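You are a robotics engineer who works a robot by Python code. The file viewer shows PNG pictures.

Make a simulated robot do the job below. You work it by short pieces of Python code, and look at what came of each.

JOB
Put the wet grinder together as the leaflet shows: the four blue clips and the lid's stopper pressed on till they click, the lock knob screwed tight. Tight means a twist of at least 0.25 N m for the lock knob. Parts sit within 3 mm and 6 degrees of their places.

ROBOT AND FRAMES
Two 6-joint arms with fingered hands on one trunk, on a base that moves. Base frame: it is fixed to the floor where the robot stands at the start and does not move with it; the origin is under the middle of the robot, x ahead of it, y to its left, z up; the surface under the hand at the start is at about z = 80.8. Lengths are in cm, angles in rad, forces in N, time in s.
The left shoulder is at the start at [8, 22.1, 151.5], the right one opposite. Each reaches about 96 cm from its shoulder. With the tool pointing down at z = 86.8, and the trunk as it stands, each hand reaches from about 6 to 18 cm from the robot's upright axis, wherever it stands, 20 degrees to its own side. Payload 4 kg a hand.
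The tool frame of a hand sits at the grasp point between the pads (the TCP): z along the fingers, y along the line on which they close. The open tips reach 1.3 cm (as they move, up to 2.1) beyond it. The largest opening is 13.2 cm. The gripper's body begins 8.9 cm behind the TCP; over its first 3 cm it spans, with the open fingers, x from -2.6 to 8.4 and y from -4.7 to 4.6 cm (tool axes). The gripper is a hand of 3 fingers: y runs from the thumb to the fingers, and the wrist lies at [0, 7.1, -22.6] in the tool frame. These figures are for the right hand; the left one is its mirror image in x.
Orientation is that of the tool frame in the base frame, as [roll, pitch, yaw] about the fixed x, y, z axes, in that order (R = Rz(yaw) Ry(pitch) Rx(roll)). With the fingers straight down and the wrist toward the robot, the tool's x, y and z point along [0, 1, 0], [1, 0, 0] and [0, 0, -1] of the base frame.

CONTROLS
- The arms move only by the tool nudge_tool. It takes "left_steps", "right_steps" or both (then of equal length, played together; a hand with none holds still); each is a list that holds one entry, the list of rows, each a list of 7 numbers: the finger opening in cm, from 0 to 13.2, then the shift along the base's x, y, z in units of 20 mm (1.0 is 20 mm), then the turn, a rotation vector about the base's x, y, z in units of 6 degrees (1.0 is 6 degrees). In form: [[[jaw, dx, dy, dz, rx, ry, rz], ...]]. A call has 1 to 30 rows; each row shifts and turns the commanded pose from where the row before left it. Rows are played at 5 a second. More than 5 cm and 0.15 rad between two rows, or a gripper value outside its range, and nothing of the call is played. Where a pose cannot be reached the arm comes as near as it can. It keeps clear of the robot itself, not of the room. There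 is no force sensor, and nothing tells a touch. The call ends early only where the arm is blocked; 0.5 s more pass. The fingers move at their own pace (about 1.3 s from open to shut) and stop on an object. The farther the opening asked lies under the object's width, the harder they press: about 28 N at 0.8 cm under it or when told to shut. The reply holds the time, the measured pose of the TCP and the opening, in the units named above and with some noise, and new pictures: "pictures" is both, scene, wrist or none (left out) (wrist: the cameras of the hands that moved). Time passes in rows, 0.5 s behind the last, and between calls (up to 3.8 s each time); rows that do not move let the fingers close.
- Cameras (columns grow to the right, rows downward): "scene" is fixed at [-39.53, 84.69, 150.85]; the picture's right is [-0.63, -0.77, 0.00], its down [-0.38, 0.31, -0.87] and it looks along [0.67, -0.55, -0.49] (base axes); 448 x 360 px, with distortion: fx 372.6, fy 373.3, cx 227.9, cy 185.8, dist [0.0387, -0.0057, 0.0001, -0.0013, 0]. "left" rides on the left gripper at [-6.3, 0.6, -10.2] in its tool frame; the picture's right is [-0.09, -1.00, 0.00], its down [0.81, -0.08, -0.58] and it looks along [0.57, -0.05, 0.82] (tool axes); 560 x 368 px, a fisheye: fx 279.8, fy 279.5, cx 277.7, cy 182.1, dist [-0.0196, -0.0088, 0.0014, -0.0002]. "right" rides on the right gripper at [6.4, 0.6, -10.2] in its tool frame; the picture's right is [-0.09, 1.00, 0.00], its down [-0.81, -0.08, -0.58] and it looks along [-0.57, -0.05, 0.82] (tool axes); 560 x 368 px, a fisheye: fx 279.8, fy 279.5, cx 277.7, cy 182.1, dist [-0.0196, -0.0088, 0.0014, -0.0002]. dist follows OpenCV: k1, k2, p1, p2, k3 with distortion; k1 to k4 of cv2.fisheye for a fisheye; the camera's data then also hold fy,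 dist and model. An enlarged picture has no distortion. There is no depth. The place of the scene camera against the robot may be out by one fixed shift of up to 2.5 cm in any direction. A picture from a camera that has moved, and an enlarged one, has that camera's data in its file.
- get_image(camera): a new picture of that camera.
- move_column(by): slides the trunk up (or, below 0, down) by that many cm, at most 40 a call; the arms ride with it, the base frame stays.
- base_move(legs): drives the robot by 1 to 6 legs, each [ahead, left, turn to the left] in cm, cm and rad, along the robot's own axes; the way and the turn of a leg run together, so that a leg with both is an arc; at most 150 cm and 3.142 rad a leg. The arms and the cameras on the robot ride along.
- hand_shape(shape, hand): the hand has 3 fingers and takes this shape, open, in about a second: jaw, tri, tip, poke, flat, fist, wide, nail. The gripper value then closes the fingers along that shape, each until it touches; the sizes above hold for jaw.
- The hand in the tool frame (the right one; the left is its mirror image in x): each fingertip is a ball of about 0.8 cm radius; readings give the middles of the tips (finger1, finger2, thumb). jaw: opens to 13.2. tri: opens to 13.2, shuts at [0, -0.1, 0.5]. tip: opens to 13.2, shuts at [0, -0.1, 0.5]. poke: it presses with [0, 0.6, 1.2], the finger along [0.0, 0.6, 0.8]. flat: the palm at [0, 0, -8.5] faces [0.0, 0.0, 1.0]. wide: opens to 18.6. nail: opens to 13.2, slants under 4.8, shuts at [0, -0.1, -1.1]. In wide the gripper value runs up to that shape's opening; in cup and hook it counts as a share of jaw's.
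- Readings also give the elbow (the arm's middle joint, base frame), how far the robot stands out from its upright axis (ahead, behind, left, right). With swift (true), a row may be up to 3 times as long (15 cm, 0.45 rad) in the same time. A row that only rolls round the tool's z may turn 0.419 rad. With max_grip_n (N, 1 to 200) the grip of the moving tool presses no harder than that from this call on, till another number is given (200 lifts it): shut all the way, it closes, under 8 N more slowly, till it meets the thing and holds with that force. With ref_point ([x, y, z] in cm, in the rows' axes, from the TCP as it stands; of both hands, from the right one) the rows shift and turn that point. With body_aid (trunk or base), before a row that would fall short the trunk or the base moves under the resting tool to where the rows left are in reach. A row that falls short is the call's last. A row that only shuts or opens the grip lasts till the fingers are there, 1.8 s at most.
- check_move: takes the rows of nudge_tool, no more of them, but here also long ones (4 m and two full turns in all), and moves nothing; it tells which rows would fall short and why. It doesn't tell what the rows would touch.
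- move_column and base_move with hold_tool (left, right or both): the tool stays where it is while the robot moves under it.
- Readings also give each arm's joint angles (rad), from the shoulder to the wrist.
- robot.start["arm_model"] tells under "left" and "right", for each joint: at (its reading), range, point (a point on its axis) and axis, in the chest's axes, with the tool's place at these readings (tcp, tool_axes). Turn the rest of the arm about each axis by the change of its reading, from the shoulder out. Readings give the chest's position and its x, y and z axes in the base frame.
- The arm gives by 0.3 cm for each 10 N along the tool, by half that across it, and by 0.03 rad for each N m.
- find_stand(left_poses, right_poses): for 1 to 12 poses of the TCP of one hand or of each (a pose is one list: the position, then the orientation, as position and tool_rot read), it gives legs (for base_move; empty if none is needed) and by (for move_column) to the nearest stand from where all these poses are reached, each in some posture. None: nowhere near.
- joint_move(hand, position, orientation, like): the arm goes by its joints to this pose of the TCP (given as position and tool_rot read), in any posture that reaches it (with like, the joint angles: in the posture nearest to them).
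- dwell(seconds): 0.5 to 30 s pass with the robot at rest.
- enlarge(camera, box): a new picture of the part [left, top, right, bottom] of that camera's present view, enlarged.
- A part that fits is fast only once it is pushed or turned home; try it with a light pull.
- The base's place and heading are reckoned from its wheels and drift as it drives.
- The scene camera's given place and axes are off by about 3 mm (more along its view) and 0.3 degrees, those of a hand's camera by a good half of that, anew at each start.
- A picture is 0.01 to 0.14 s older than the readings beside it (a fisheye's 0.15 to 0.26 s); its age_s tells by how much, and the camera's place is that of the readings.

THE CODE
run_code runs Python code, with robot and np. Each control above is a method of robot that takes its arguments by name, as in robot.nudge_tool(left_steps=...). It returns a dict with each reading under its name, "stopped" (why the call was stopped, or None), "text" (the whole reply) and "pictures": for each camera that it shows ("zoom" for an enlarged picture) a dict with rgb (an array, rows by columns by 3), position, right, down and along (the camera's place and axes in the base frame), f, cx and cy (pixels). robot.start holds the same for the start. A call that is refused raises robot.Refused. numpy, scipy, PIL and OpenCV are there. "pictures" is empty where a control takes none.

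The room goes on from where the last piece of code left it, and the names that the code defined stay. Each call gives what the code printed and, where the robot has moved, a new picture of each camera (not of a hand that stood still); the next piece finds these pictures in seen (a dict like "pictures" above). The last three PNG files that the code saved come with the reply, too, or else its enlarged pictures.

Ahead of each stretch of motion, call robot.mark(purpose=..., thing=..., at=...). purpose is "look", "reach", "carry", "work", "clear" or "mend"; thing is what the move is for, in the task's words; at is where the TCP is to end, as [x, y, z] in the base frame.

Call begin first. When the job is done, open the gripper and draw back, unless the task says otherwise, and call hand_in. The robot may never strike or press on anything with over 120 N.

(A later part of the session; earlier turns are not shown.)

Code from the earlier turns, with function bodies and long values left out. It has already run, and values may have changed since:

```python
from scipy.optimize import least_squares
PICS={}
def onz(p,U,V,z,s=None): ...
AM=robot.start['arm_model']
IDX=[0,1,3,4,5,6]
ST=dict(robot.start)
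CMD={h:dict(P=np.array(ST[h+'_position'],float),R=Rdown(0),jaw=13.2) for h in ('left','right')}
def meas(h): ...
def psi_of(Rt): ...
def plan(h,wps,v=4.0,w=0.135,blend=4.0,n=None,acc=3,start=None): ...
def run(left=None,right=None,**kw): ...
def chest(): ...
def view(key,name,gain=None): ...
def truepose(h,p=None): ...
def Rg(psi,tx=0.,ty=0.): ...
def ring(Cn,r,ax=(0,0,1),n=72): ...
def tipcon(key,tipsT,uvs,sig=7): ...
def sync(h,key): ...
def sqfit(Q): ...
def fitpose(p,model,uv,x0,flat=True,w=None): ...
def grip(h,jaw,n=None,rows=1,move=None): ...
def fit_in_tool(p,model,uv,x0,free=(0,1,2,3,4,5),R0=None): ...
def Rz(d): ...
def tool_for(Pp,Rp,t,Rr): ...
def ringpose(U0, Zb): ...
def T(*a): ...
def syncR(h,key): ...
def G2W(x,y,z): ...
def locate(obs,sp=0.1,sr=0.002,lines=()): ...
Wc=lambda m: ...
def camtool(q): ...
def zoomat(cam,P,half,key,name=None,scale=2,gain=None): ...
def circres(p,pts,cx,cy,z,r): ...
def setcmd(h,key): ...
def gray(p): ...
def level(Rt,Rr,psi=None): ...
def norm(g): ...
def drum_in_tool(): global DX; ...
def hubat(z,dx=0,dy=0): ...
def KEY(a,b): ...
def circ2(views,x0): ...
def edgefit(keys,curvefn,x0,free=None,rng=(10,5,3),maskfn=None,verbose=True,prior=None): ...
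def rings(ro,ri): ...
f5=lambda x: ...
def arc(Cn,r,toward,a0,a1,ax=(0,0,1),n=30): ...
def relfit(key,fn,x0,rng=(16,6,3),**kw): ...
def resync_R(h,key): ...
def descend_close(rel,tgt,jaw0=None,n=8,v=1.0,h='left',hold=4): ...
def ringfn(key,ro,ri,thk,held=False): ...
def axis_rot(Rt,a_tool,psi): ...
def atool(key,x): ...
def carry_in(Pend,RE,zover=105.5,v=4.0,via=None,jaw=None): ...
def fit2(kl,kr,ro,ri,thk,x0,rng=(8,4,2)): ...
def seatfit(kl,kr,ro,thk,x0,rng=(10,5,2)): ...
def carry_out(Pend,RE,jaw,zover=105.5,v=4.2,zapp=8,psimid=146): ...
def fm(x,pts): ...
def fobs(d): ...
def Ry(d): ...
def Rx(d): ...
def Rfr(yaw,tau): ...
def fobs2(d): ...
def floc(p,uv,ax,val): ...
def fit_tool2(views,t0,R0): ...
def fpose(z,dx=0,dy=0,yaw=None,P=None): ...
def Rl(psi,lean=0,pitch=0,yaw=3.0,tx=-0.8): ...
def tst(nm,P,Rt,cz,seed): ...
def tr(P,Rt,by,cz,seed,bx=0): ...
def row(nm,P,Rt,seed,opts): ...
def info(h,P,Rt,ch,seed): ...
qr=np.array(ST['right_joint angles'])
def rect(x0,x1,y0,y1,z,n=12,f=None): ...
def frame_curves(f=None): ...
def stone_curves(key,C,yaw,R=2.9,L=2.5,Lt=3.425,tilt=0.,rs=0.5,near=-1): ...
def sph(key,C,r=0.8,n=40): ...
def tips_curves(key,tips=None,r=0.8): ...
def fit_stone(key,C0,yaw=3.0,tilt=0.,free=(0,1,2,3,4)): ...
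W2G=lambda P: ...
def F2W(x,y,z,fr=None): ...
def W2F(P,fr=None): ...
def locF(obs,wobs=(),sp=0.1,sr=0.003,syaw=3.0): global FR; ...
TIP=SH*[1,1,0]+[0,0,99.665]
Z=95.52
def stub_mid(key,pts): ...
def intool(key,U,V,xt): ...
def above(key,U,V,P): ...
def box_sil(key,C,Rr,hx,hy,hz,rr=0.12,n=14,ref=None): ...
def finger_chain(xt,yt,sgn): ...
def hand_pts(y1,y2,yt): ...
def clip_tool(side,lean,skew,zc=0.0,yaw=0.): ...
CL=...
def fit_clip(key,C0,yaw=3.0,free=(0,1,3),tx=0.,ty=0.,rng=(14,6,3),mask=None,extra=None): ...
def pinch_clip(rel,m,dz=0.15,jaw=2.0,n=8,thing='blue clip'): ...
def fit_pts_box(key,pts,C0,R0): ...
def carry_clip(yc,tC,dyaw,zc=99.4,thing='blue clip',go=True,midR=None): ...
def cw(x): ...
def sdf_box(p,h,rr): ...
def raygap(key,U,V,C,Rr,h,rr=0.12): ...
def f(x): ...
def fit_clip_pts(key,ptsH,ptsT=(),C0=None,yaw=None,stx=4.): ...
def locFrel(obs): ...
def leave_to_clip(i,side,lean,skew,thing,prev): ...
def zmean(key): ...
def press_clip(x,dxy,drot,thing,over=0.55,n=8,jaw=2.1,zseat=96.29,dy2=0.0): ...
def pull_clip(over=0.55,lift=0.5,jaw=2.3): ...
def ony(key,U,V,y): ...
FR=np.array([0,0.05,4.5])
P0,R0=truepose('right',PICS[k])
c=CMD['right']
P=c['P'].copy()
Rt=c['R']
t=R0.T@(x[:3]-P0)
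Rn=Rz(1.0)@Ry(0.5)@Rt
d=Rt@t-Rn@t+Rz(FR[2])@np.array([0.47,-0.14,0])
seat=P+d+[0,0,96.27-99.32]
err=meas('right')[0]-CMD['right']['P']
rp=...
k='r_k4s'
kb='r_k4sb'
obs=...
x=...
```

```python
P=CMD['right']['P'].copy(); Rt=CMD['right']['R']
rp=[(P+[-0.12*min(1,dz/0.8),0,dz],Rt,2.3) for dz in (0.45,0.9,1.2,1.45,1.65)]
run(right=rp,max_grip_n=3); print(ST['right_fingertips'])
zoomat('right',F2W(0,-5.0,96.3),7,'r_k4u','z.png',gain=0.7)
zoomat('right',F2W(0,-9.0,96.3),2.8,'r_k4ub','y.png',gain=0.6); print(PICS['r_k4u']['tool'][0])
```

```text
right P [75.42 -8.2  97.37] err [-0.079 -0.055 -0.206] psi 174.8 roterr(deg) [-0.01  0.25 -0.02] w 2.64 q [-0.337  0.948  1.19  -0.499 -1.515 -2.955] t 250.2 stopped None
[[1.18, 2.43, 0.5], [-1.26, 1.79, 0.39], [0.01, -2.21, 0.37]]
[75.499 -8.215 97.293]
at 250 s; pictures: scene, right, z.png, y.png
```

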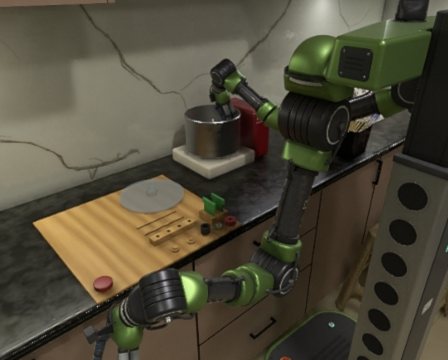

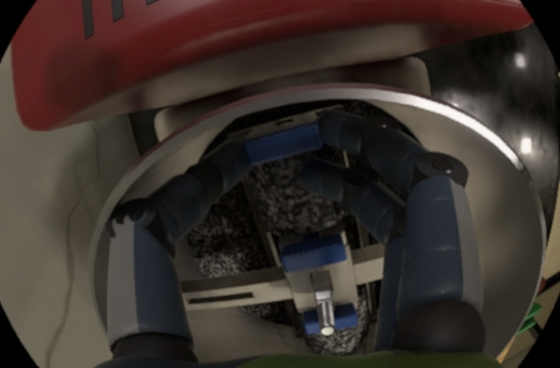

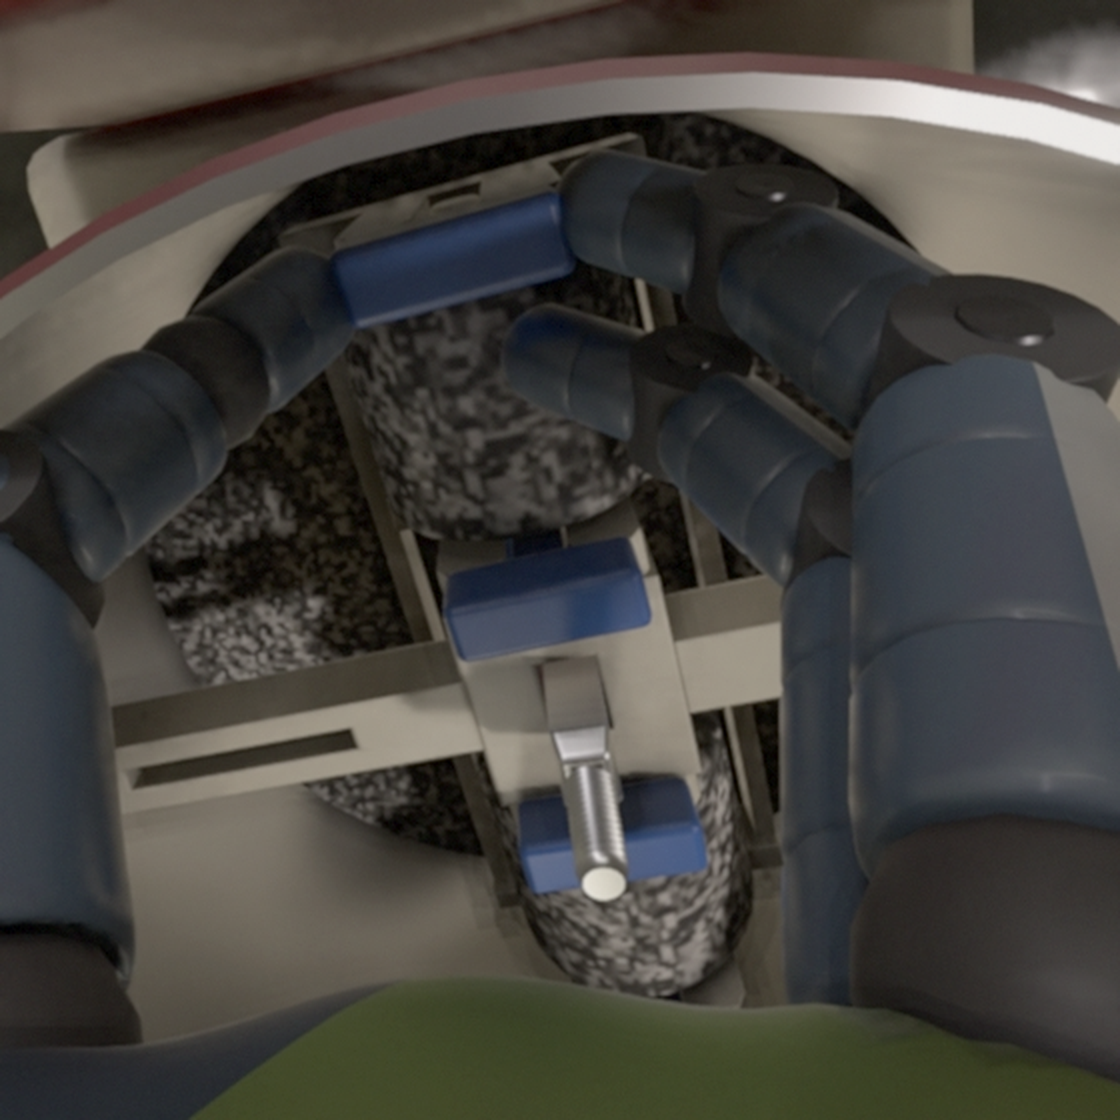

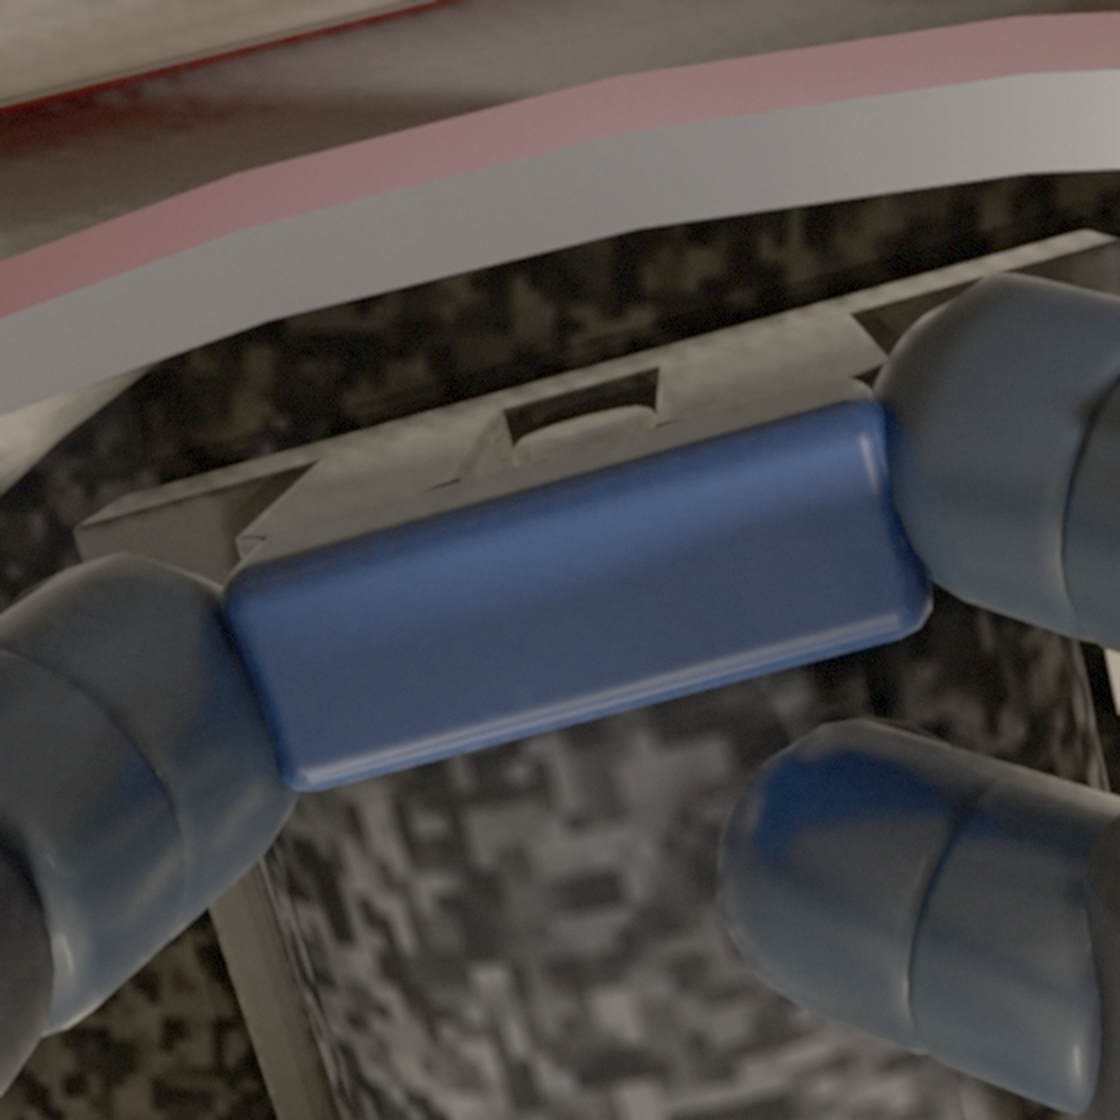

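```python
k='r_k4u'; kb='r_k4ub'
obs=[(k,(4.44,-0.27,Z),351,728),(k,(4.44,0.27,Z),358,749),(k,(9.4,-0.27,Z),127,766),(k,(9.4,0.27,Z),135,786),(k,(2.03,-0.8,Z),462,680),(k,(2.03,0.8,Z),482,750),(k,(-2.03,-0.8,Z),674,641),(k,(-2.03,0.8,Z),690,713),(k,(2.03,2.26,Z),500,806),(k,(-2.03,2.26,Z),703,772),(kb,(1.91,-9.49,95.26),238,538),(kb,(0.57,-9.49,91.75),503,411),(kb,(-0.57,-9.49,91.75),658,368)]
locF(obs,[(k,TIP,604,882)])
x=fit_clip_pts(kb,[(290,528),(830,381),(350,782),(890,644),(224,610),(288,778),(886,425),(931,600),(238,568),(868,385)],stx=6,yaw=6)
P0,R0=truepose('right',PICS[k]); print([W2F(P0+R0@t).round(2) for t in PICS[k]['tips']],CMD['right']['P'])
print('clip 2'); fit_clip_pts(k,[(465,572),(615,540),(490,657),(635,628),(446,600),(456,640),(634,552),(650,605)],C0=F2W(0,-2.7,96.2),yaw=5)
for U,V in [(150,367),(280,320),(640,231),(1020,175)]: 
    Q=W2F(onz(PICS[kb],U,V,102.0)); print('rim',Q.round(2),np.hypot(Q[0],Q[1]).round(2))
tp=PICS[k]['tips']
print('thumb clearance',[(round(t,1),round(10.76-np.hypot(*W2F(P0+R0@p)[:2])-r,2),round((P0+R0@p)[2],1)) for f,t,p,r in hand_pts(2.4,1.8,2.2) if f=='th' and t in (0,1,1.6,2,2.2,2.4)])
```

```text
stop [0.03 0.1  0.05] [-0.11 -0.27 -0.02] frame [0.044 0.086 5.497] res [ 0.01 -0.05  0.03 -0.04 -0.05  0.03 -0.01  0.03 -0.    0.03  0.02 -0.04 -0.01  0.02 -0.01 -0.03  0.02 -0.02 -0.   -0.   -0.02  0.02  0.01  0.01  0.02  0.
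 -0.01  0.04]
res [-0.   -0.    0.    0.    0.01 -0.02 -0.01  0.01  0.01 -0.  ]
TCP [75.59 -8.13 97.35] in tool [0.55 0.24 0.8 ] F [-0.08 -8.99 96.74] yaw,tx,ty [ 5.5 -3.   0.3] tongue tip [-0.09 -9.12 94.12]
[array([-2.34, -9.09, 97.12]), array([-1.26, -6.89, 96.53]), array([ 2.44, -8.8 , 97.08])] [75.499 -8.145 97.576]
clip 2
res [-0.   -0.   -0.    0.    0.02 -0.01 -0.01  0.01]
TCP [75.59 -8.13 97.35] in tool [-5.59  1.36 -0.53] F [-0.02 -2.64 96.16] yaw,tx,ty [ 4.8  5.8 -2.3] tongue tip [ 0.09 -2.37 93.55]
rim [  0.47 -10.75 102.  ] 10.76
rim [  0.07 -10.77 102.  ] 10.77
rim [ -0.98 -10.73 102.  ] 10.78
rim [ -2.03 -10.6  102.  ] 10.79
thumb clearance [(np.float64(0.0), np.float64(0.74), np.float64(97.1)), (np.float64(1.0), np.float64(0.44), np.float64(98.6)), (np.float64(1.0), np.float64(0.44), np.float64(98.6)), (np.float64(1.6), np.float64(0.2), np.float64(100.5)), (np.float64(2.0), np.float64(-0.04), np.float64(101.8)), (np.float64(2.0), np.float64(-0.04), np.float64(101.8)), (np.float64(2.2), np.float64(0.44), np.float64(102.6)), (np.float64(2.4), np.float64(0.92), np.float64(103.5))]
at 250 s; pictures: none, as the robot has not moved
```

```python
print('bias check, clip standing in the block:'); fit_clip_pts('r_c4',[(420,551),(730,476),(440,707),(770,633),(366,600),(390,695),(781,490),(802,600),(375,572)],C0=CL[4],yaw=3.0,stx=6)
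c=CMD['right']; P=c['P'].copy(); Rt=c['R']
d=Rz(FR[2])@np.array([0.06,-0.10,0]); seat=P+d+[0,0,96.27-96.74-0.05]
rp=plan('right',[(P+[0,0,1.65],None,2.2)],v=0.7,acc=2)
rp+=plan('right',[(P+d+[0,0,0.8],None,None),(seat+[0,0,0.3],None,None)],v=0.6,acc=2,blend=0.3,start=dict(P=rp[-1][0],R=Rt,jaw=2.2))
robot.mark(purpose='work',thing='fourth blue clip',at=seat.tolist())
run(right=rp,max_grip_n=6); print(ST['right_fingertips'])
sx=np.array([0.17,-0.04,0]); sy=np.array([0.0,-0.15,0])
rp=[(seat+[0,0,0.3]+sx*0.5,Rt,1.8),(seat+[0,0,0.15]+sx,Rt,1.8)]+[(seat+sx+sy*f-[0,0,dz],Rt,1.8) for dz,f in ((0.15,0.5),(0.45,0.9),(0.75,1.0),(1.0,1.1),(1.2,1.2))]
run(right=rp,max_grip_n=20); print(ST['right_fingertips'])
zoomat('right',F2W(0,-5.0,96.3),7,'r_k4v','z.png',gain=0.7)
zoomat('right',F2W(0,-9.0,96.0),2.8,'r_k4vb','y.png',gain=0.6); print(PICS['r_k4v']['tool'][0])
```

```text
bias check, clip standing in the block:
res [ 0.03  0.01 -0.01  0.02  0.01 -0.01  0.01 -0.02 -0.04]
TCP [41.35 35.16 87.72] in tool [-0.6   0.15  3.62] F [-29.73  37.62  84.08] yaw,tx,ty [ 3.9 14.1  2. ] tongue tip [-29.8   38.26  81.54]
right P [75.57 -8.25 97.26] err [ 0.001 -0.011 -0.096] psi 175.0 roterr(deg) [-0.2   0.11  0.09] w 2.64 q [-0.335  0.946  1.185 -0.499 -1.506 -2.953] t 252.6 stopped None
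[[1.22, 2.26, 0.68], [-1.19, 1.56, 0.39], [0.01, -2.21, 0.37]]
right P [75.62 -8.53 96.54] err [-0.119 -0.071  0.684] psi 175.0 roterr(deg) [-0.07 -0.29  0.15] w 2.37 q [-0.33   0.935  1.176 -0.497 -1.482 -2.948] t 254.2 stopped None
[[1.21, 2.47, 0.59], [-1.19, 0.21, -0.12], [-0.01, -1.78, 0.25]]
[75.702 -8.443 96.509]
at 254 s; pictures: scene, right, z.png, y.png
```

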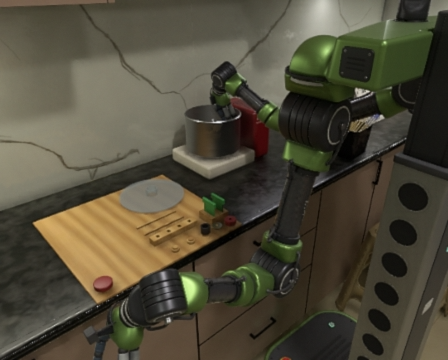

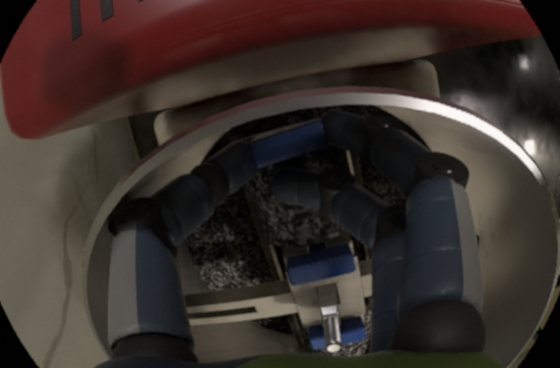

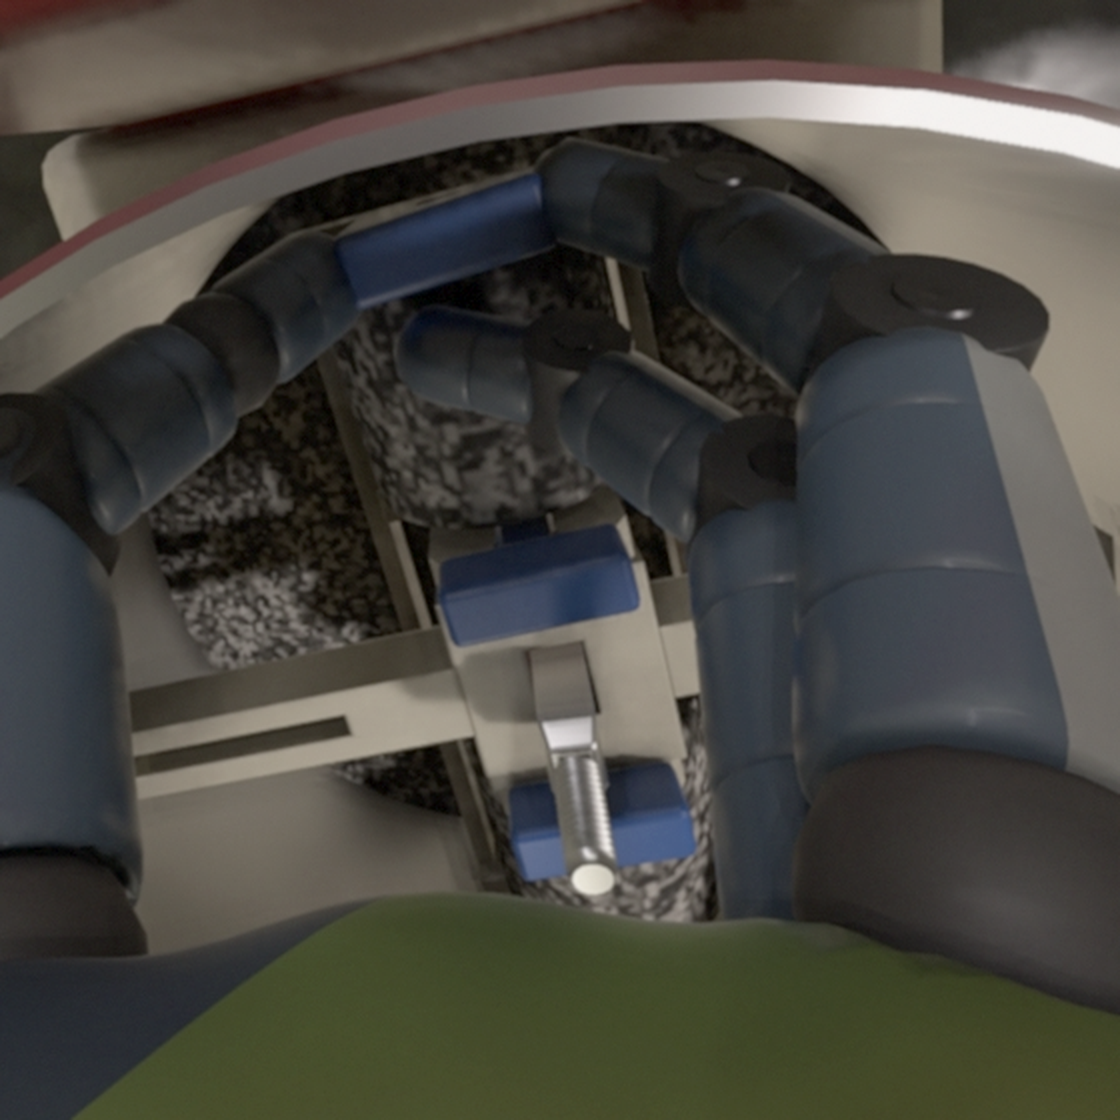

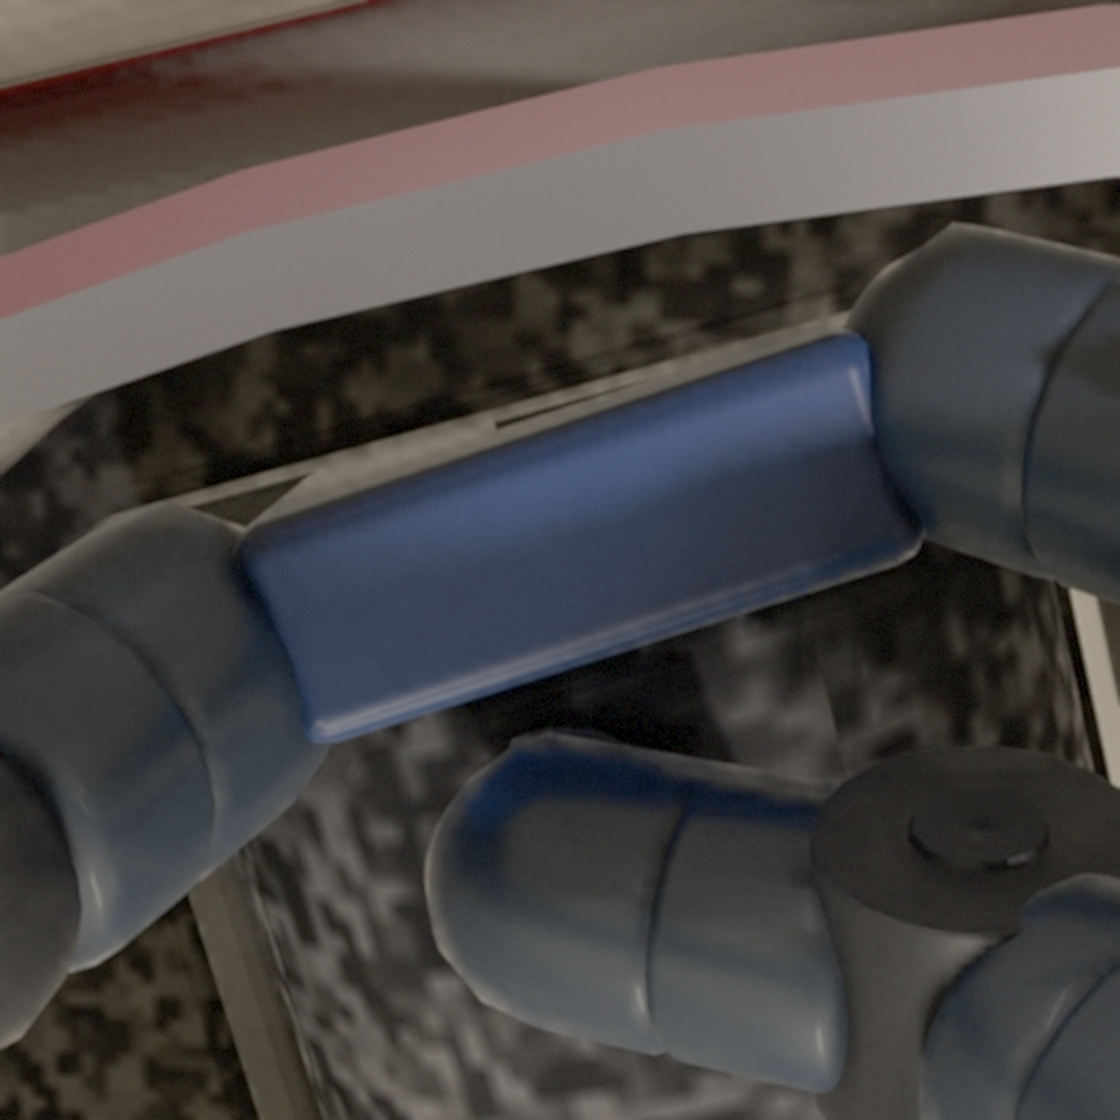

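```python
P=CMD['right']['P'].copy(); Rt=CMD['right']['R']
rp=[(P+[-0.15*min(1,dz/0.8),0.2*min(1,dz/1.2),dz],Rt,2.3) for dz in (0.45,0.9,1.25,1.55,1.8)]
run(right=rp,max_grip_n=3); print(ST['right_fingertips'])
zoomat('right',F2W(0,-5.0,96.3),7,'r_k4w','z.png',gain=0.7)
zoomat('right',F2W(0,-9.0,96.3),2.8,'r_k4wb','y.png',gain=0.6); print(PICS['r_k4w']['tool'][0])
```

```text
right P [75.61 -8.18 97.43] err [ 0.021  0.079 -0.226] psi 174.9 roterr(deg) [-0.18  0.32  0.02] w 2.38 q [-0.333  0.948  1.189 -0.497 -1.511 -2.957] t 255.9 stopped None
[[1.26, 2.72, 0.56], [-1.25, 0.1, -0.16], [0.01, -1.9, 0.3]]
[75.689 -8.355 97.403]
at 256 s; pictures: scene, right, z.png, y.png
```

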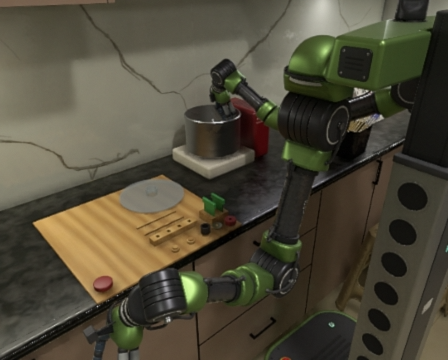

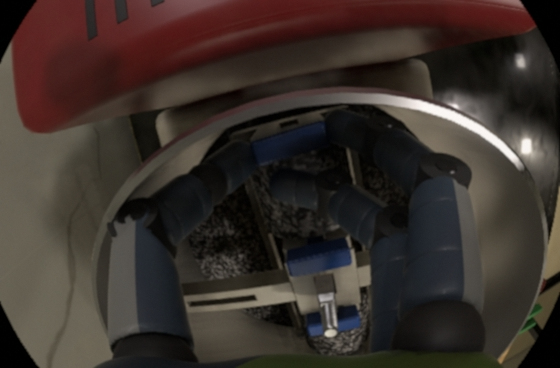

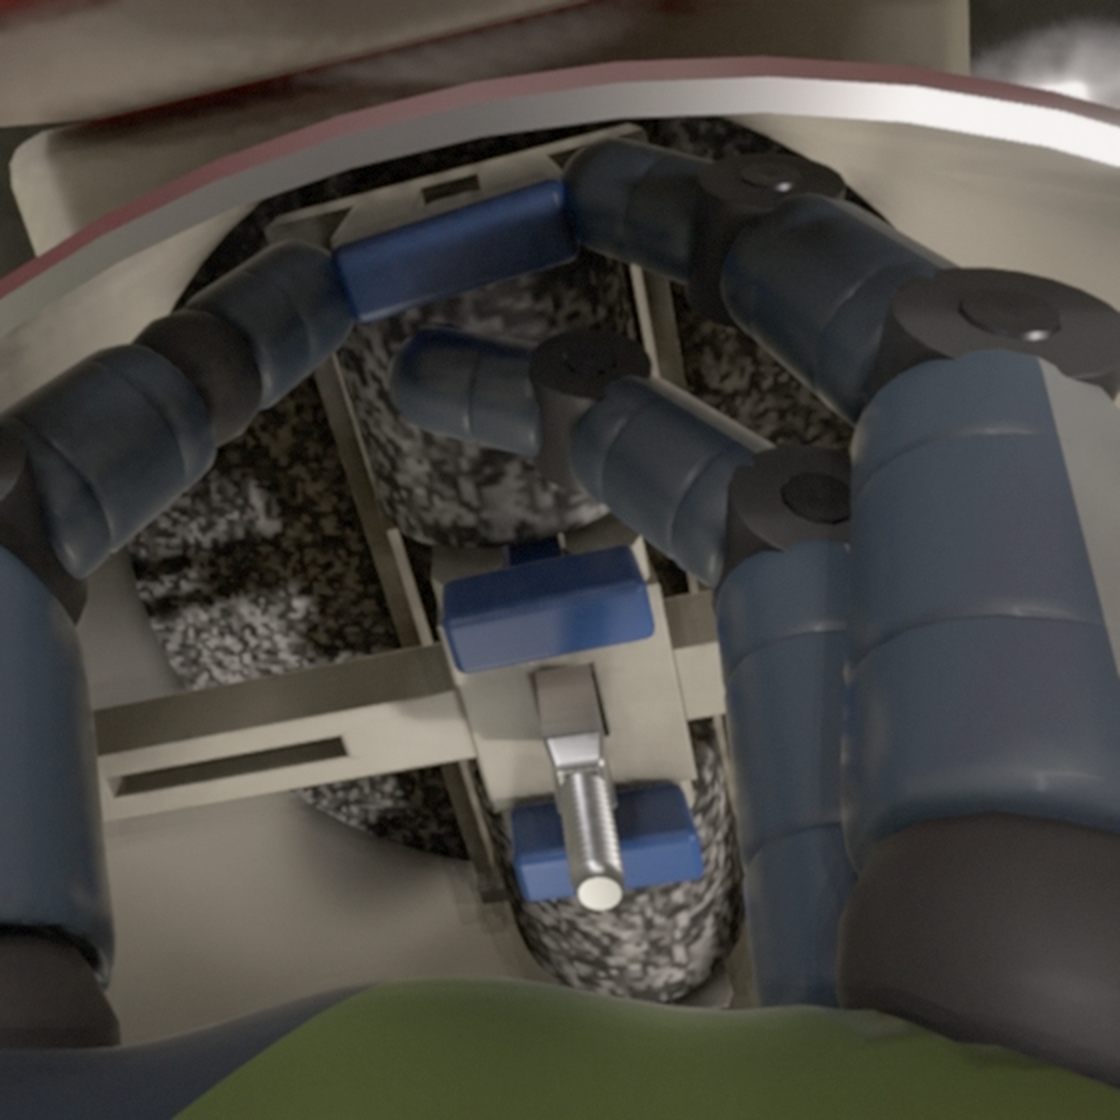

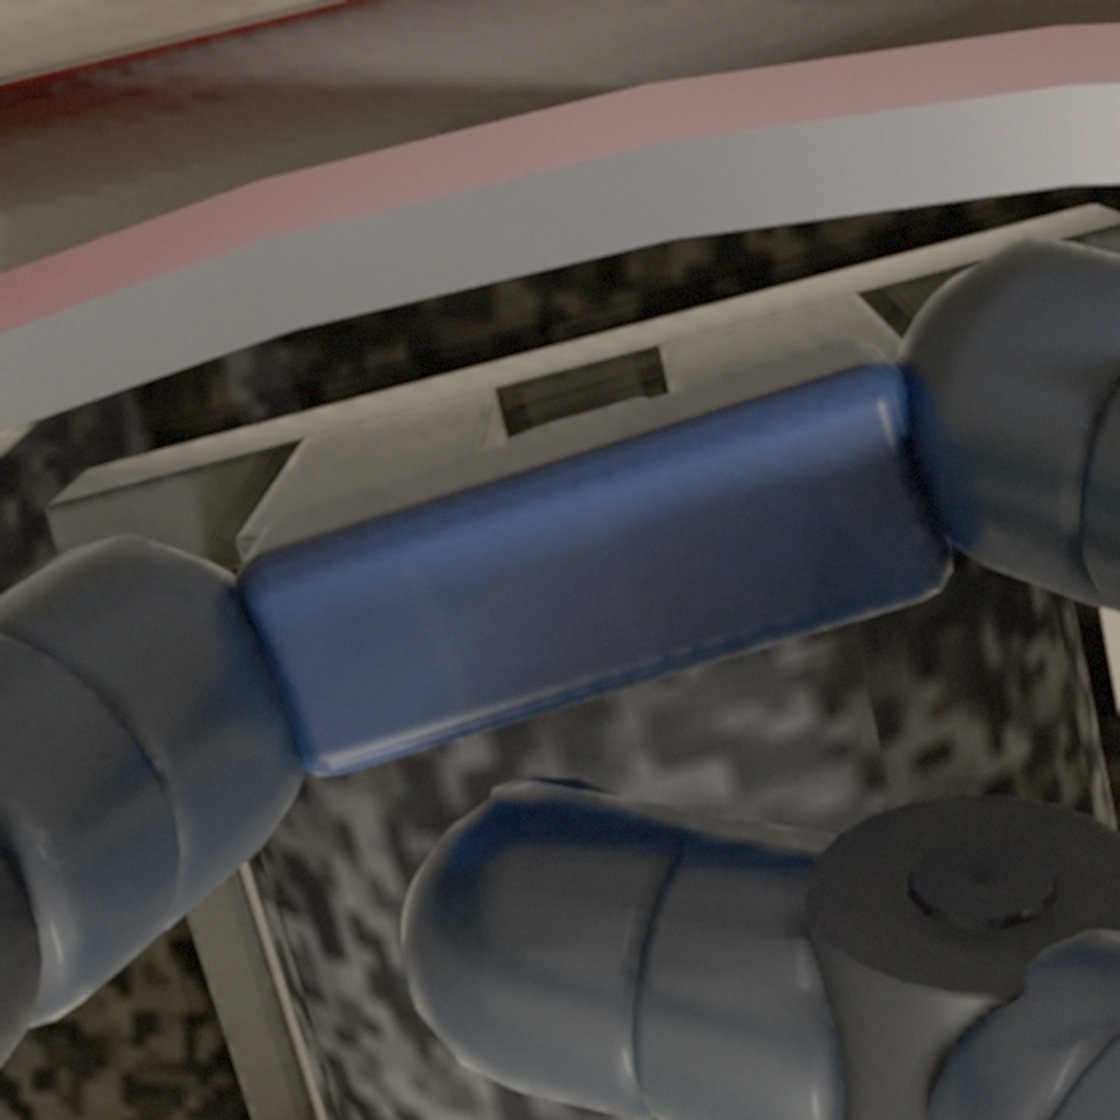

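```python
k='r_k4w'; kb='r_k4wb'
obs=[(k,(4.44,-0.27,Z),341,735),(k,(4.44,0.27,Z),348,757),(k,(9.4,-0.27,Z),107,776),(k,(9.4,0.27,Z),116,796),(k,(2.03,-0.8,Z),455,686),(k,(2.03,0.8,Z),474,757),(k,(-2.03,-0.8,Z),672,648),(k,(-2.03,0.8,Z),686,721),(k,(2.03,2.26,Z),492,811),(k,(-2.03,2.26,Z),697,779),(kb,(1.91,-9.49,95.26),238,541),(kb,(0.57,-9.49,91.75),496,388),(kb,(-0.57,-9.49,91.75),660,346)]
locFrel(obs)
x=fit_clip_pts(kb,[(370,767),(910,606),(238,595),(303,765),(907,385),(952,565),(270,546),(860,365)][:6]+[(300,512),(850,345)],stx=4,yaw=7)
print('clip 2'); fit_clip_pts(k,[(465,577),(615,548),(490,667),(635,640),(443,605),(456,650),(636,560),(653,615)],C0=F2W(0,-2.7,96.2),yaw=5)
print('shaft tip in frame',W2F(onz(PICS[k],599,892,99.665)))
view(kb,'y.png',1.0); zoomat('right',F2W(1.7,-9.4,96.3),1.2,'r_k4wc','z.png',gain=0.8)
```

```text
stop [ 0.44 -0.26 -0.51] [1.48 0.76 0.85] res 0.068
res [ 0.01 -0.01  0.01 -0.01  0.   -0.    0.01 -0.01]
TCP [75.92 -8.3  96.96] in tool [0.53 0.52 0.8 ] F [-0.03 -9.1  96.32] yaw,tx,ty [ 8.1 -0.6 -0.6] tongue tip [-0.   -9.13 93.7 ]
clip 2
res [-0.   -0.01 -0.01  0.    0.04 -0.04 -0.    0.  ]
TCP [75.92 -8.3  96.96] in tool [-5.65  1.62 -0.77] F [-0.03 -2.64 96.15] yaw,tx,ty [ 2.3  4.5 -5.1] tongue tip [ 0.21 -2.45 93.55]
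shaft tip in frame [ 0.038 -0.36  99.665]
at 256 s; pictures: y.png, z.png
```

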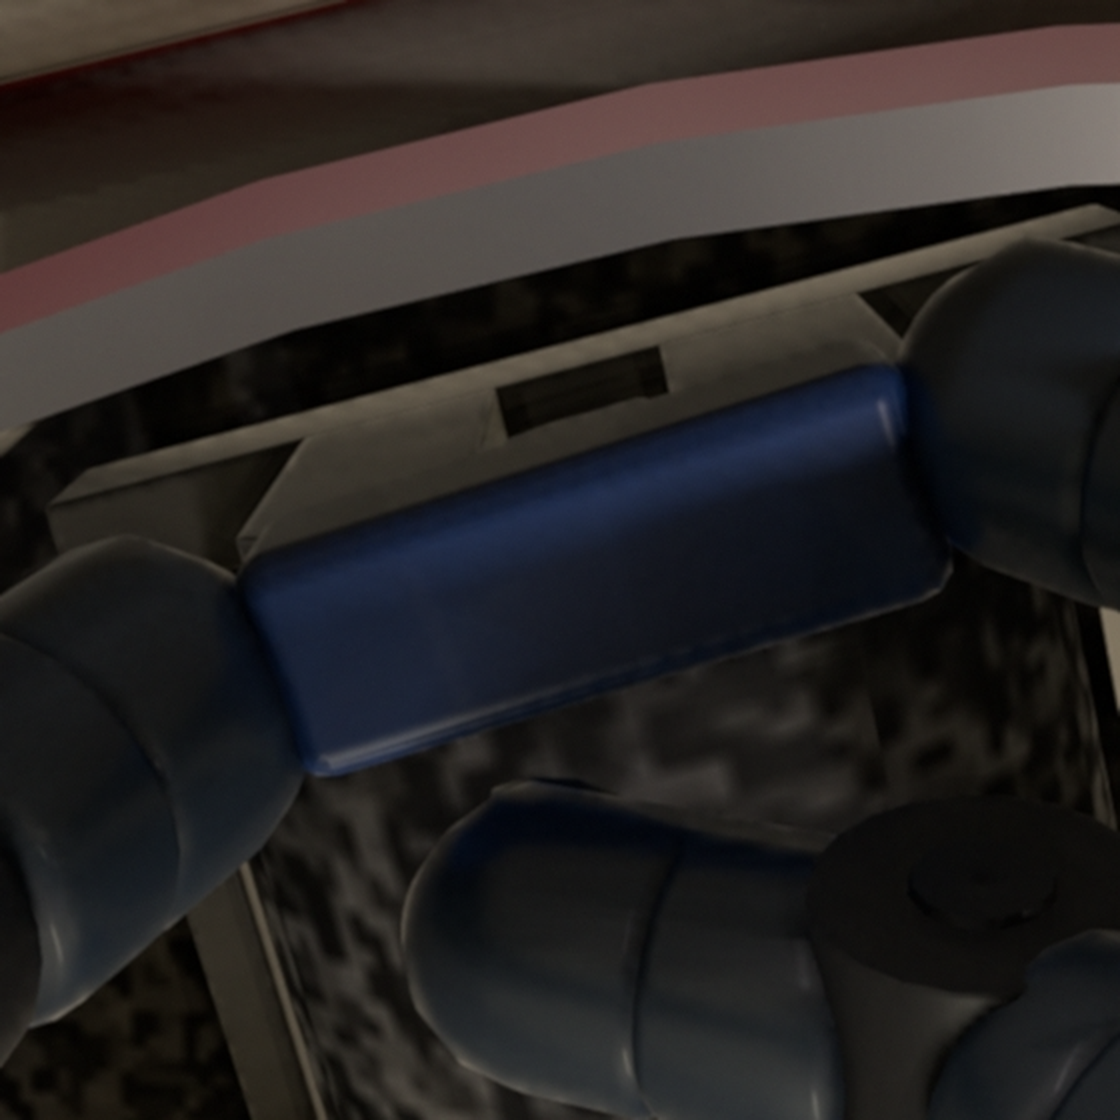

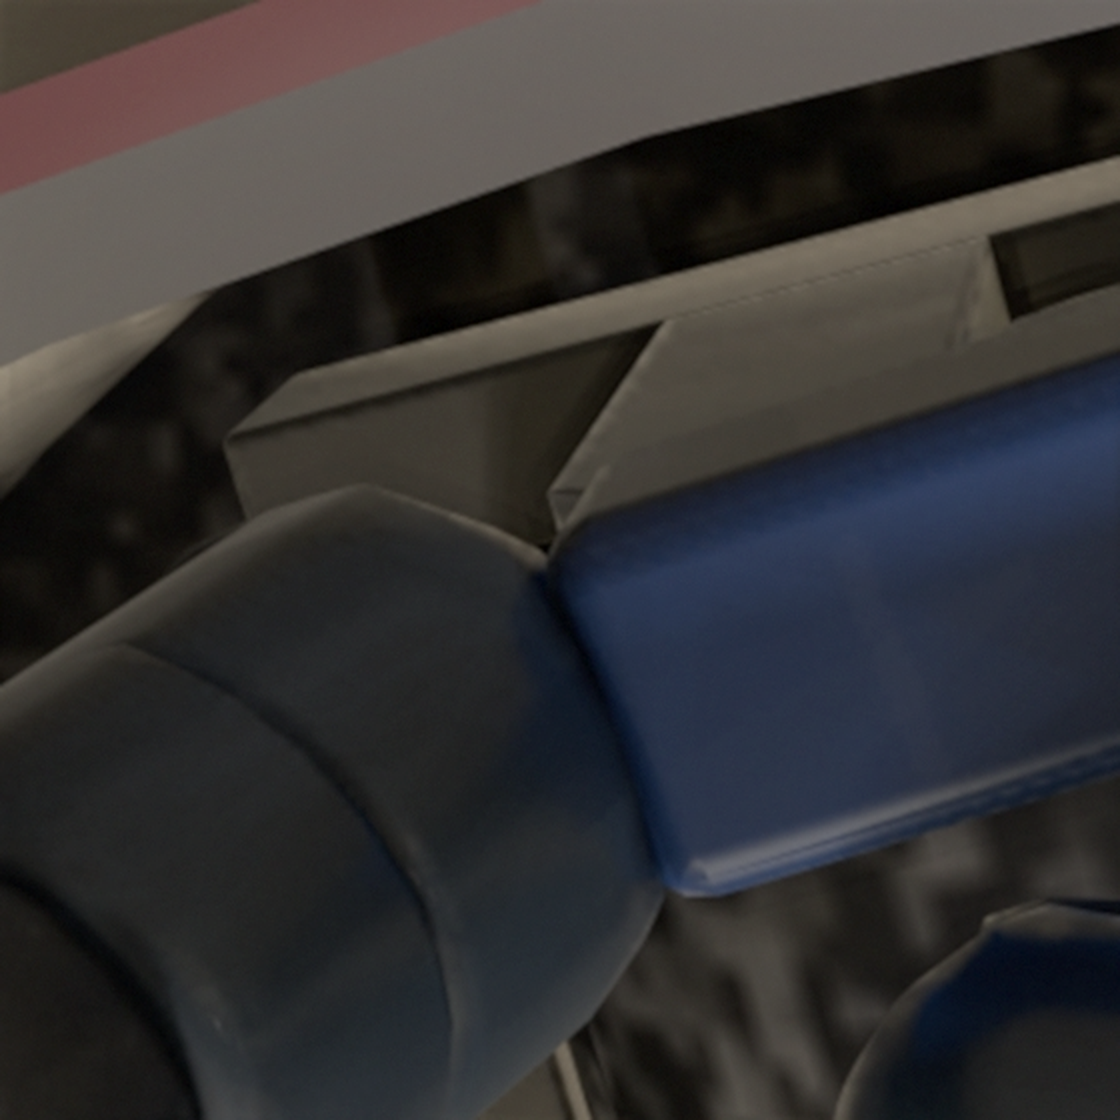

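```python
k='r_wip'
b1=onz(PICS[k],405,676,81.43); t1=above(k,358,646,b1); b2=onz(PICS[k],897,543,81.43); t2=above(k,932,490,b2); print('block',b1.round(2),t1.round(2),b2.round(2),t2.round(2))
zt=(t1[2]+t2[2])/2
for U,V in [(386,502),(848,369),(289,106),(400,495),(826,372)]: print('slot/blade',onz(PICS[k],U,V,zt).round(2))
bl=onz(PICS[k],400,495,zt); br=onz(PICS[k],826,372,zt)
print('blade top',above(k,336,411,bl).round(2),above(k,861,250,br).round(2))
ptsW=[(240,234),(900,12),(184,275),(203,350),(235,392),(265,420),(300,421),(915,235),(950,200),(975,135),(973,50)]
def f(x): return np.r_[np.array([raygap(k,U,V,x[:3],Rz(x[3]),x[4:7],0.1) for U,V in ptsW])/0.015,(x[1]-x[5]*0+0.22-(bl[1]+br[1])/2)/0.05]
s=least_squares(f,[40.4,27.7,87.8,3,2.85,0.38,0.7],x_scale=[.1,.1,.1,1,.1,.1,.1]); print(s.x.round(3),(s.fun*0.015).round(2))
print(np.array(AM['right']['axis'])[6],np.array(AM['right']['point'])[6],AM['right']['tcp'],np.array(AM['right']['tool_axes'])@np.array(AM['right']['axis'])[6],np.array(AM['right']['tool_axes'])@(np.array(AM['right']['point'])[6]-AM['right']['tcp']))
qn=np.array(ST['right_joint angles'])
for nm,P,Rt in [('wA pick',[40.4,27.7,88.7],Rl(90,0,0)),('wA up',[40.4,27.7,97],Rl(90,0,0)),('wA p10',[40.4,27.7,97],Rl(90,0,10)),('near',F2W(-6.92,0,97),Rl(90,0,0,yaw=5)),('near over',F2W(-6.92,0,110),Rl(90,0,0,yaw=5)),('near over p10',F2W(-6.92,0,110),Rl(90,0,10,yaw=5)),('wB pick',[40.6,24.1,88.7],Rl(90,0,24)),('wB up',[40.6,24.1,97],Rl(90,0,24)),('far 22',F2W(6.92,0,97.5),Rl(90,0,22,yaw=5)),('far 24',F2W(6.92,0,97.5),Rl(90,0,24,yaw=5)),('far over',F2W(6.92,0,105),Rl(90,0,24,yaw=5)),('sleeve',[35,33,85],Rg(150)),('washer',[35.3,28.6,83],Rg(150)),('knob',[34.1,24.2,83.6],Rg(180)),('knob up',[34.1,24.2,95],Rg(180)),('shaft',TIP+[0,0,2],Rg(180)),('shaft110',TIP,Rg(110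))]:
    q,e,pts=info('right',np.array(P,float),Rt,chest(),np.array([-0.8,1,0,1.1,-0.4,-1.6,-1.2])); print('%-14s e%.2f'%(nm,e),q[IDX].round(2),'elbow',pts[3].round(0))
```

```text
block [43.31 29.54 81.43] [43.3  29.53 83.95] [36.93 29.22 81.43] [36.94 29.21 83.83]
slot/blade [42.68 28.2  83.89]
slot/blade [37.68 27.97 83.89]
slot/blade [42.87 24.62 83.89]
slot/blade [42.52 28.17 83.89]
slot/blade [37.9  27.95 83.89]
blade top [42.5  28.16 86.61] [37.91 27.95 86.7 ]
[40.19  27.842 87.863  2.894  2.836  0.387  0.77 ] [-0.01  0.01 -0.    0.01  0.   -0.01 -0.01  0.01  0.01 -0.   -0.    0.  ]
[-0.641  0.002 -0.767] [ 69.89  -6.27 -25.7 ] [67.35, -6.23, -42.9] [-0.    -0.643  0.766] [  0.004   2.574 -17.195]
wA pick        e4.77 [-1.04  1.36  0.03 -0.4  -2.01 -0.7 ] elbow [ 27.  10. 119.]
wA up          e8.06 [-1.03  1.47  0.03 -0.43 -2.01 -0.82] elbow [ 27.  10. 123.]
wA p10         e13.17 [-1.14  0.67  1.53 -0.95 -2.01 -1.19] elbow [19.  2. 96.]
near           e4.01 [-0.44  1.35  0.33 -0.7  -2.01 -1.44] elbow [ 42.  -6. 118.]
near over      e3.58 [-0.44  1.69  0.03 -0.7  -2.01 -1.46] elbow [ 41.  -7. 131.]
near over p10  e6.10 [-0.5   1.05  1.33 -1.01 -2.01 -1.86] elbow [ 38.  -6. 107.]
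wB pick        e8.29 [-1.16  0.46  1.64 -0.95 -2.01 -0.96] elbow [16. -4. 91.]
wB up          e10.34 [-1.18  0.53  1.75 -1.13 -2.01 -1.18] elbow [16. -2. 92.]
far 22         e0.00 [-0.42  1.24  0.56 -0.77 -1.68 -1.24] elbow [ 41.  -7. 114.]
far 24         e0.00 [-0.43  1.19  0.66 -0.78 -1.68 -1.24] elbow [ 41.  -7. 112.]
far over       e0.00 [-0.43  1.29  0.67 -0.8  -1.76 -1.32] elbow [ 42.  -7. 116.]
sleeve         e0.00 [-1.23  0.78  1.15 -0.75 -1.96 -1.68] elbow [18.  5. 99.]
washer         e0.00 [-1.2   0.65  1.34 -0.76 -1.98 -1.74] elbow [17.  2. 95.]
knob           e0.00 [-1.18  0.45  1.7  -0.65 -1.79 -2.23] elbow [15. -4. 90.]
knob up        e0.00 [-1.18  0.62  1.8  -0.71 -2.   -2.41] elbow [17.  1. 94.]
shaft          e0.00 [-0.36  1.03  1.19 -0.23 -1.55 -2.86] elbow [ 40. -10. 107.]
shaft110       e0.00 [-0.42  1.26  0.63 -0.73 -1.86 -1.73] elbow [ 41.  -7. 115.]
at 256 s; pictures: none, as the robot has not moved
```

```python
seedL=np.array([0.1,0.4,0,1.6,0.7,-1.6,1.5])
WA=np.array([40.2,27.8,87.9]); WB=np.array([40.39,24.2,87.9])
for cz in (138,141,144):
    print('chest',cz); chh=np.array([0.4,0.1,cz])
    for nm,P,Rt in [('wA p12',WA+[0,0,0.8],Rl(90,0,12)),('wA p12 up',WA+[0,0,8],Rl(90,0,12)),('wA p18',WA+[0,0,0.8],Rl(90,0,18)),('wA p18 up',WA+[0,0,8],Rl(90,0,18)),('wA p24 up',WA+[0,0,8],Rl(90,0,24)),('near p18',F2W(-6.92,0,97),Rl(90,0,18,yaw=5)),('near over',F2W(-6.92,0,111),Rl(90,0,18,yaw=5)),('far 16',F2W(6.92,0,97.2),Rl(90,0,16,yaw=5)),('far 20',F2W(6.92,0,97.2),Rl(90,0,20,yaw=5)),('sleeve',[35,33,85],Rg(170)),('washer',[35.3,28.6,83],Rg(170)),('washer140',[35.3,28.6,83],Rg(140)),('knob',[34.1,24.2,83.6],Rg(150)),('knob up',[34.1,24.2,91],Rg(150)),('shaft150',TIP,Rg(150)),('shaft80',TIP,Rg(80)),('shaft70',TIP,Rg(70)),('lid',[65.2,34.2,85],Rg(140)),('lid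 on',TIP+[0,0,5],Rg(140)),('stopper',[33.7,65.3,83.3],Rg(180))]:
        q,e,pts=info('left',np.array(P,float),Rt,chh,seedL+[0,0,0,0,0,0,1.0*(psi_of(Rt)%360>120)]); print('  %-10s e%.2f'%(nm,e),q[IDX].round(2),'elbow',pts[3].round(0))
```

```text
chest 138
  wA p12     e0.00 [ 0.43 -0.18  2.16  0.78 -1.96  1.44] elbow [  5.  21. 101.]
  wA p12 up  e1.94 [ 0.41 -0.16  2.34  0.81 -2.01  1.6 ] elbow [  6.  21. 100.]
  wA p18     e0.00 [ 0.46 -0.24  2.2   0.79 -1.88  1.34] elbow [  3.  20. 101.]
  wA p18 up  e0.60 [ 0.45 -0.18  2.36  0.85 -2.01  1.51] elbow [  5.  21. 101.]
  wA p24 up  e0.00 [ 0.49 -0.23  2.39  0.87 -1.96  1.41] elbow [  4.  20. 101.]
  near p18   e0.00 [-0.3   0.52  1.48  0.52 -1.46  1.94] elbow [ 29.  15. 108.]
  near over  e0.00 [-0.3   0.7   1.62  0.53 -1.74  2.1 ] elbow [ 34.  14. 112.]
  far 16     e0.00 [-0.22  1.03  0.56  0.62 -1.18  1.66] elbow [ 41.  14. 122.]
  far 20     e0.00 [-0.23  0.94  0.73  0.6  -1.18  1.67] elbow [ 40.  15. 119.]
  sleeve     e0.00 [ 0.55 -0.38  2.23  0.46 -1.32  2.42] elbow [ -1.  16. 102.]
  washer     e0.00 [ 0.37 -0.44  2.2   0.37 -1.17  2.56] elbow [ -4.  17. 102.]
  washer140  e0.00 [ 0.47 -0.36  2.15  0.64 -1.5   2.02] elbow [ -1.  18. 102.]
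  knob       e0.00 [ 0.28 -0.47  2.24  0.51 -1.29  2.31] elbow [ -5.  18. 103.]
  knob up    e0.00 [ 0.28 -0.42  2.43  0.49 -1.5   2.43] elbow [ -3.  19. 102.]
  shaft150   e0.00 [-0.29  0.8   1.1   0.16 -1.22  2.91] elbow [ 36.  13. 115.]
  shaft80    e0.00 [-0.22  1.09  0.52  0.7  -1.58  1.63] elbow [ 42.  14. 124.]
  shaft70    e0.21 [-0.22  1.25  0.21  0.69 -1.56  1.4 ] elbow [ 44.  14. 130.]
  lid        e0.00 [ 0.31  0.46  1.25  0.59 -1.35  2.1 ] elbow [ 27.  28. 106.]
  lid on     e0.00 [-0.28  0.86  1.14  0.28 -1.35  2.75] elbow [ 38.  13. 116.]
  stopper    e0.00 [ 1.17  0.25  1.52  0.63 -1.48  2.01] elbow [ 13.  34. 103.]
chest 141
  wA p12     e0.00 [ 0.43 -0.2   2.09  0.75 -1.9   1.37] elbow [  5.  20. 104.]
  wA p12 up  e0.81 [ 0.42 -0.16  2.26  0.8  -2.01  1.53] elbow [  6.  21. 103.]
  wA p18     e0.00 [ 0.46 -0.26  2.13  0.77 -1.82  1.27] elbow [  3.  19. 104.]
  wA p18 up  e0.00 [ 0.46 -0.2   2.29  0.83 -1.98  1.44] elbow [  5.  20. 104.]
  wA p24 up  e0.00 [ 0.49 -0.27  2.32  0.84 -1.89  1.33] elbow [  2.  19. 104.]
  near p18   e0.00 [-0.3   0.5   1.43  0.53 -1.4   1.9 ] elbow [ 28.  16. 110.]
  near over  e0.00 [-0.3   0.65  1.6   0.52 -1.68  2.07] elbow [ 33.  14. 114.]
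  far 16     e0.00 [-0.22  1.07  0.38  0.66 -1.07  1.57] elbow [ 42.  14. 127.]
  far 20     e0.00 [-0.23  0.95  0.61  0.62 -1.1   1.61] elbow [ 40.  15. 122.]
  sleeve     e0.00 [ 0.55 -0.39  2.14  0.47 -1.23  2.38] elbow [ -1.  16. 105.]
  washer     e0.00 [ 0.37 -0.44  2.12  0.39 -1.09  2.52] elbow [ -4.  17. 106.]
  washer140  e0.00 [ 0.47 -0.36  2.07  0.64 -1.43  1.97] elbow [ -1.  17. 105.]
  knob       e0.00 [ 0.28 -0.47  2.16  0.52 -1.21  2.27] elbow [ -5.  18. 106.]
  knob up    e0.00 [ 0.28 -0.44  2.36  0.49 -1.41  2.38] elbow [ -4.  18. 106.]
  shaft150   e0.00 [-0.29  0.78  1.05  0.16 -1.15  2.9 ] elbow [ 36.  13. 117.]
  shaft80    e0.00 [-0.22  1.14  0.34  0.7  -1.48  1.55] elbow [ 43.  14. 129.]
  shaft70    e0.68 [-0.22  1.2   0.21  0.69 -1.51  1.36] elbow [ 43.  14. 131.]
  lid        e0.00 [ 0.31  0.46  1.17  0.61 -1.27  2.05] elbow [ 27.  28. 109.]
  lid on     e0.00 [-0.28  0.83  1.1   0.28 -1.29  2.73] elbow [ 37.  14. 119.]
  stopper    e0.00 [ 1.17  0.25  1.44  0.64 -1.41  1.96] elbow [ 13.  34. 106.]
chest 144
  wA p12     e0.00 [ 0.43 -0.22  2.02  0.73 -1.83  1.31] elbow [  4.  20. 107.]
  wA p12 up  e0.00 [ 0.43 -0.17  2.19  0.79 -1.99  1.47] elbow [  6.  21. 106.]
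  wA p18     e0.00 [ 0.46 -0.28  2.05  0.76 -1.75  1.2 ] elbow [  2.  19. 107.]
  wA p18 up  e0.00 [ 0.46 -0.23  2.23  0.8  -1.91  1.36] elbow [  4.  20. 107.]
  wA p24 up  e0.00 [ 0.49 -0.3   2.25  0.82 -1.83  1.25] elbow [  2.  18. 107.]
  near p18   e0.00 [-0.3   0.48  1.37  0.54 -1.33  1.86] elbow [ 28.  16. 113.]
  near over  e0.00 [-0.3   0.61  1.58  0.52 -1.63  2.03] elbow [ 31.  15. 116.]
  far 16     e0.54 [-0.22  1.11  0.21  0.72 -0.96  1.46] elbow [ 42.  14. 131.]
  far 20     e0.00 [-0.23  1.    0.43  0.67 -1.    1.51] elbow [ 41.  14. 127.]
  sleeve     e0.00 [ 0.55 -0.39  2.06  0.49 -1.16  2.33] elbow [ -1.  16. 108.]
  washer     e0.00 [ 0.37 -0.44  2.03  0.41 -1.01  2.48] elbow [ -4.  17. 108.]
  washer140  e0.00 [ 0.47 -0.36  1.98  0.65 -1.36  1.91] elbow [ -1.  17. 108.]
  knob       e0.00 [ 0.28 -0.47  2.07  0.54 -1.14  2.22] elbow [ -5.  18. 109.]
  knob up    e0.00 [ 0.28 -0.46  2.28  0.5  -1.33  2.34] elbow [ -5.  18. 109.]
  shaft150   e0.00 [-0.3   0.77  0.98  0.17 -1.07  2.89] elbow [ 36.  14. 120.]
  shaft80    e0.46 [-0.22  1.16  0.21  0.71 -1.38  1.47] elbow [ 43.  14. 133.]
  shaft70    e1.24 [-0.22  1.16  0.21  0.7  -1.46  1.33] elbow [ 43.  14. 133.]
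  lid        e0.00 [ 0.31  0.47  1.06  0.63 -1.2   2.  ] elbow [ 27.  28. 112.]
  lid on     e0.00 [-0.28  0.81  1.06  0.29 -1.22  2.71] elbow [ 37.  14. 121.]
  stopper    e0.00 [ 1.17  0.25  1.35  0.65 -1.34  1.9 ] elbow [ 13.  34. 109.]
at 256 s; pictures: none, as the robot has not moved
```

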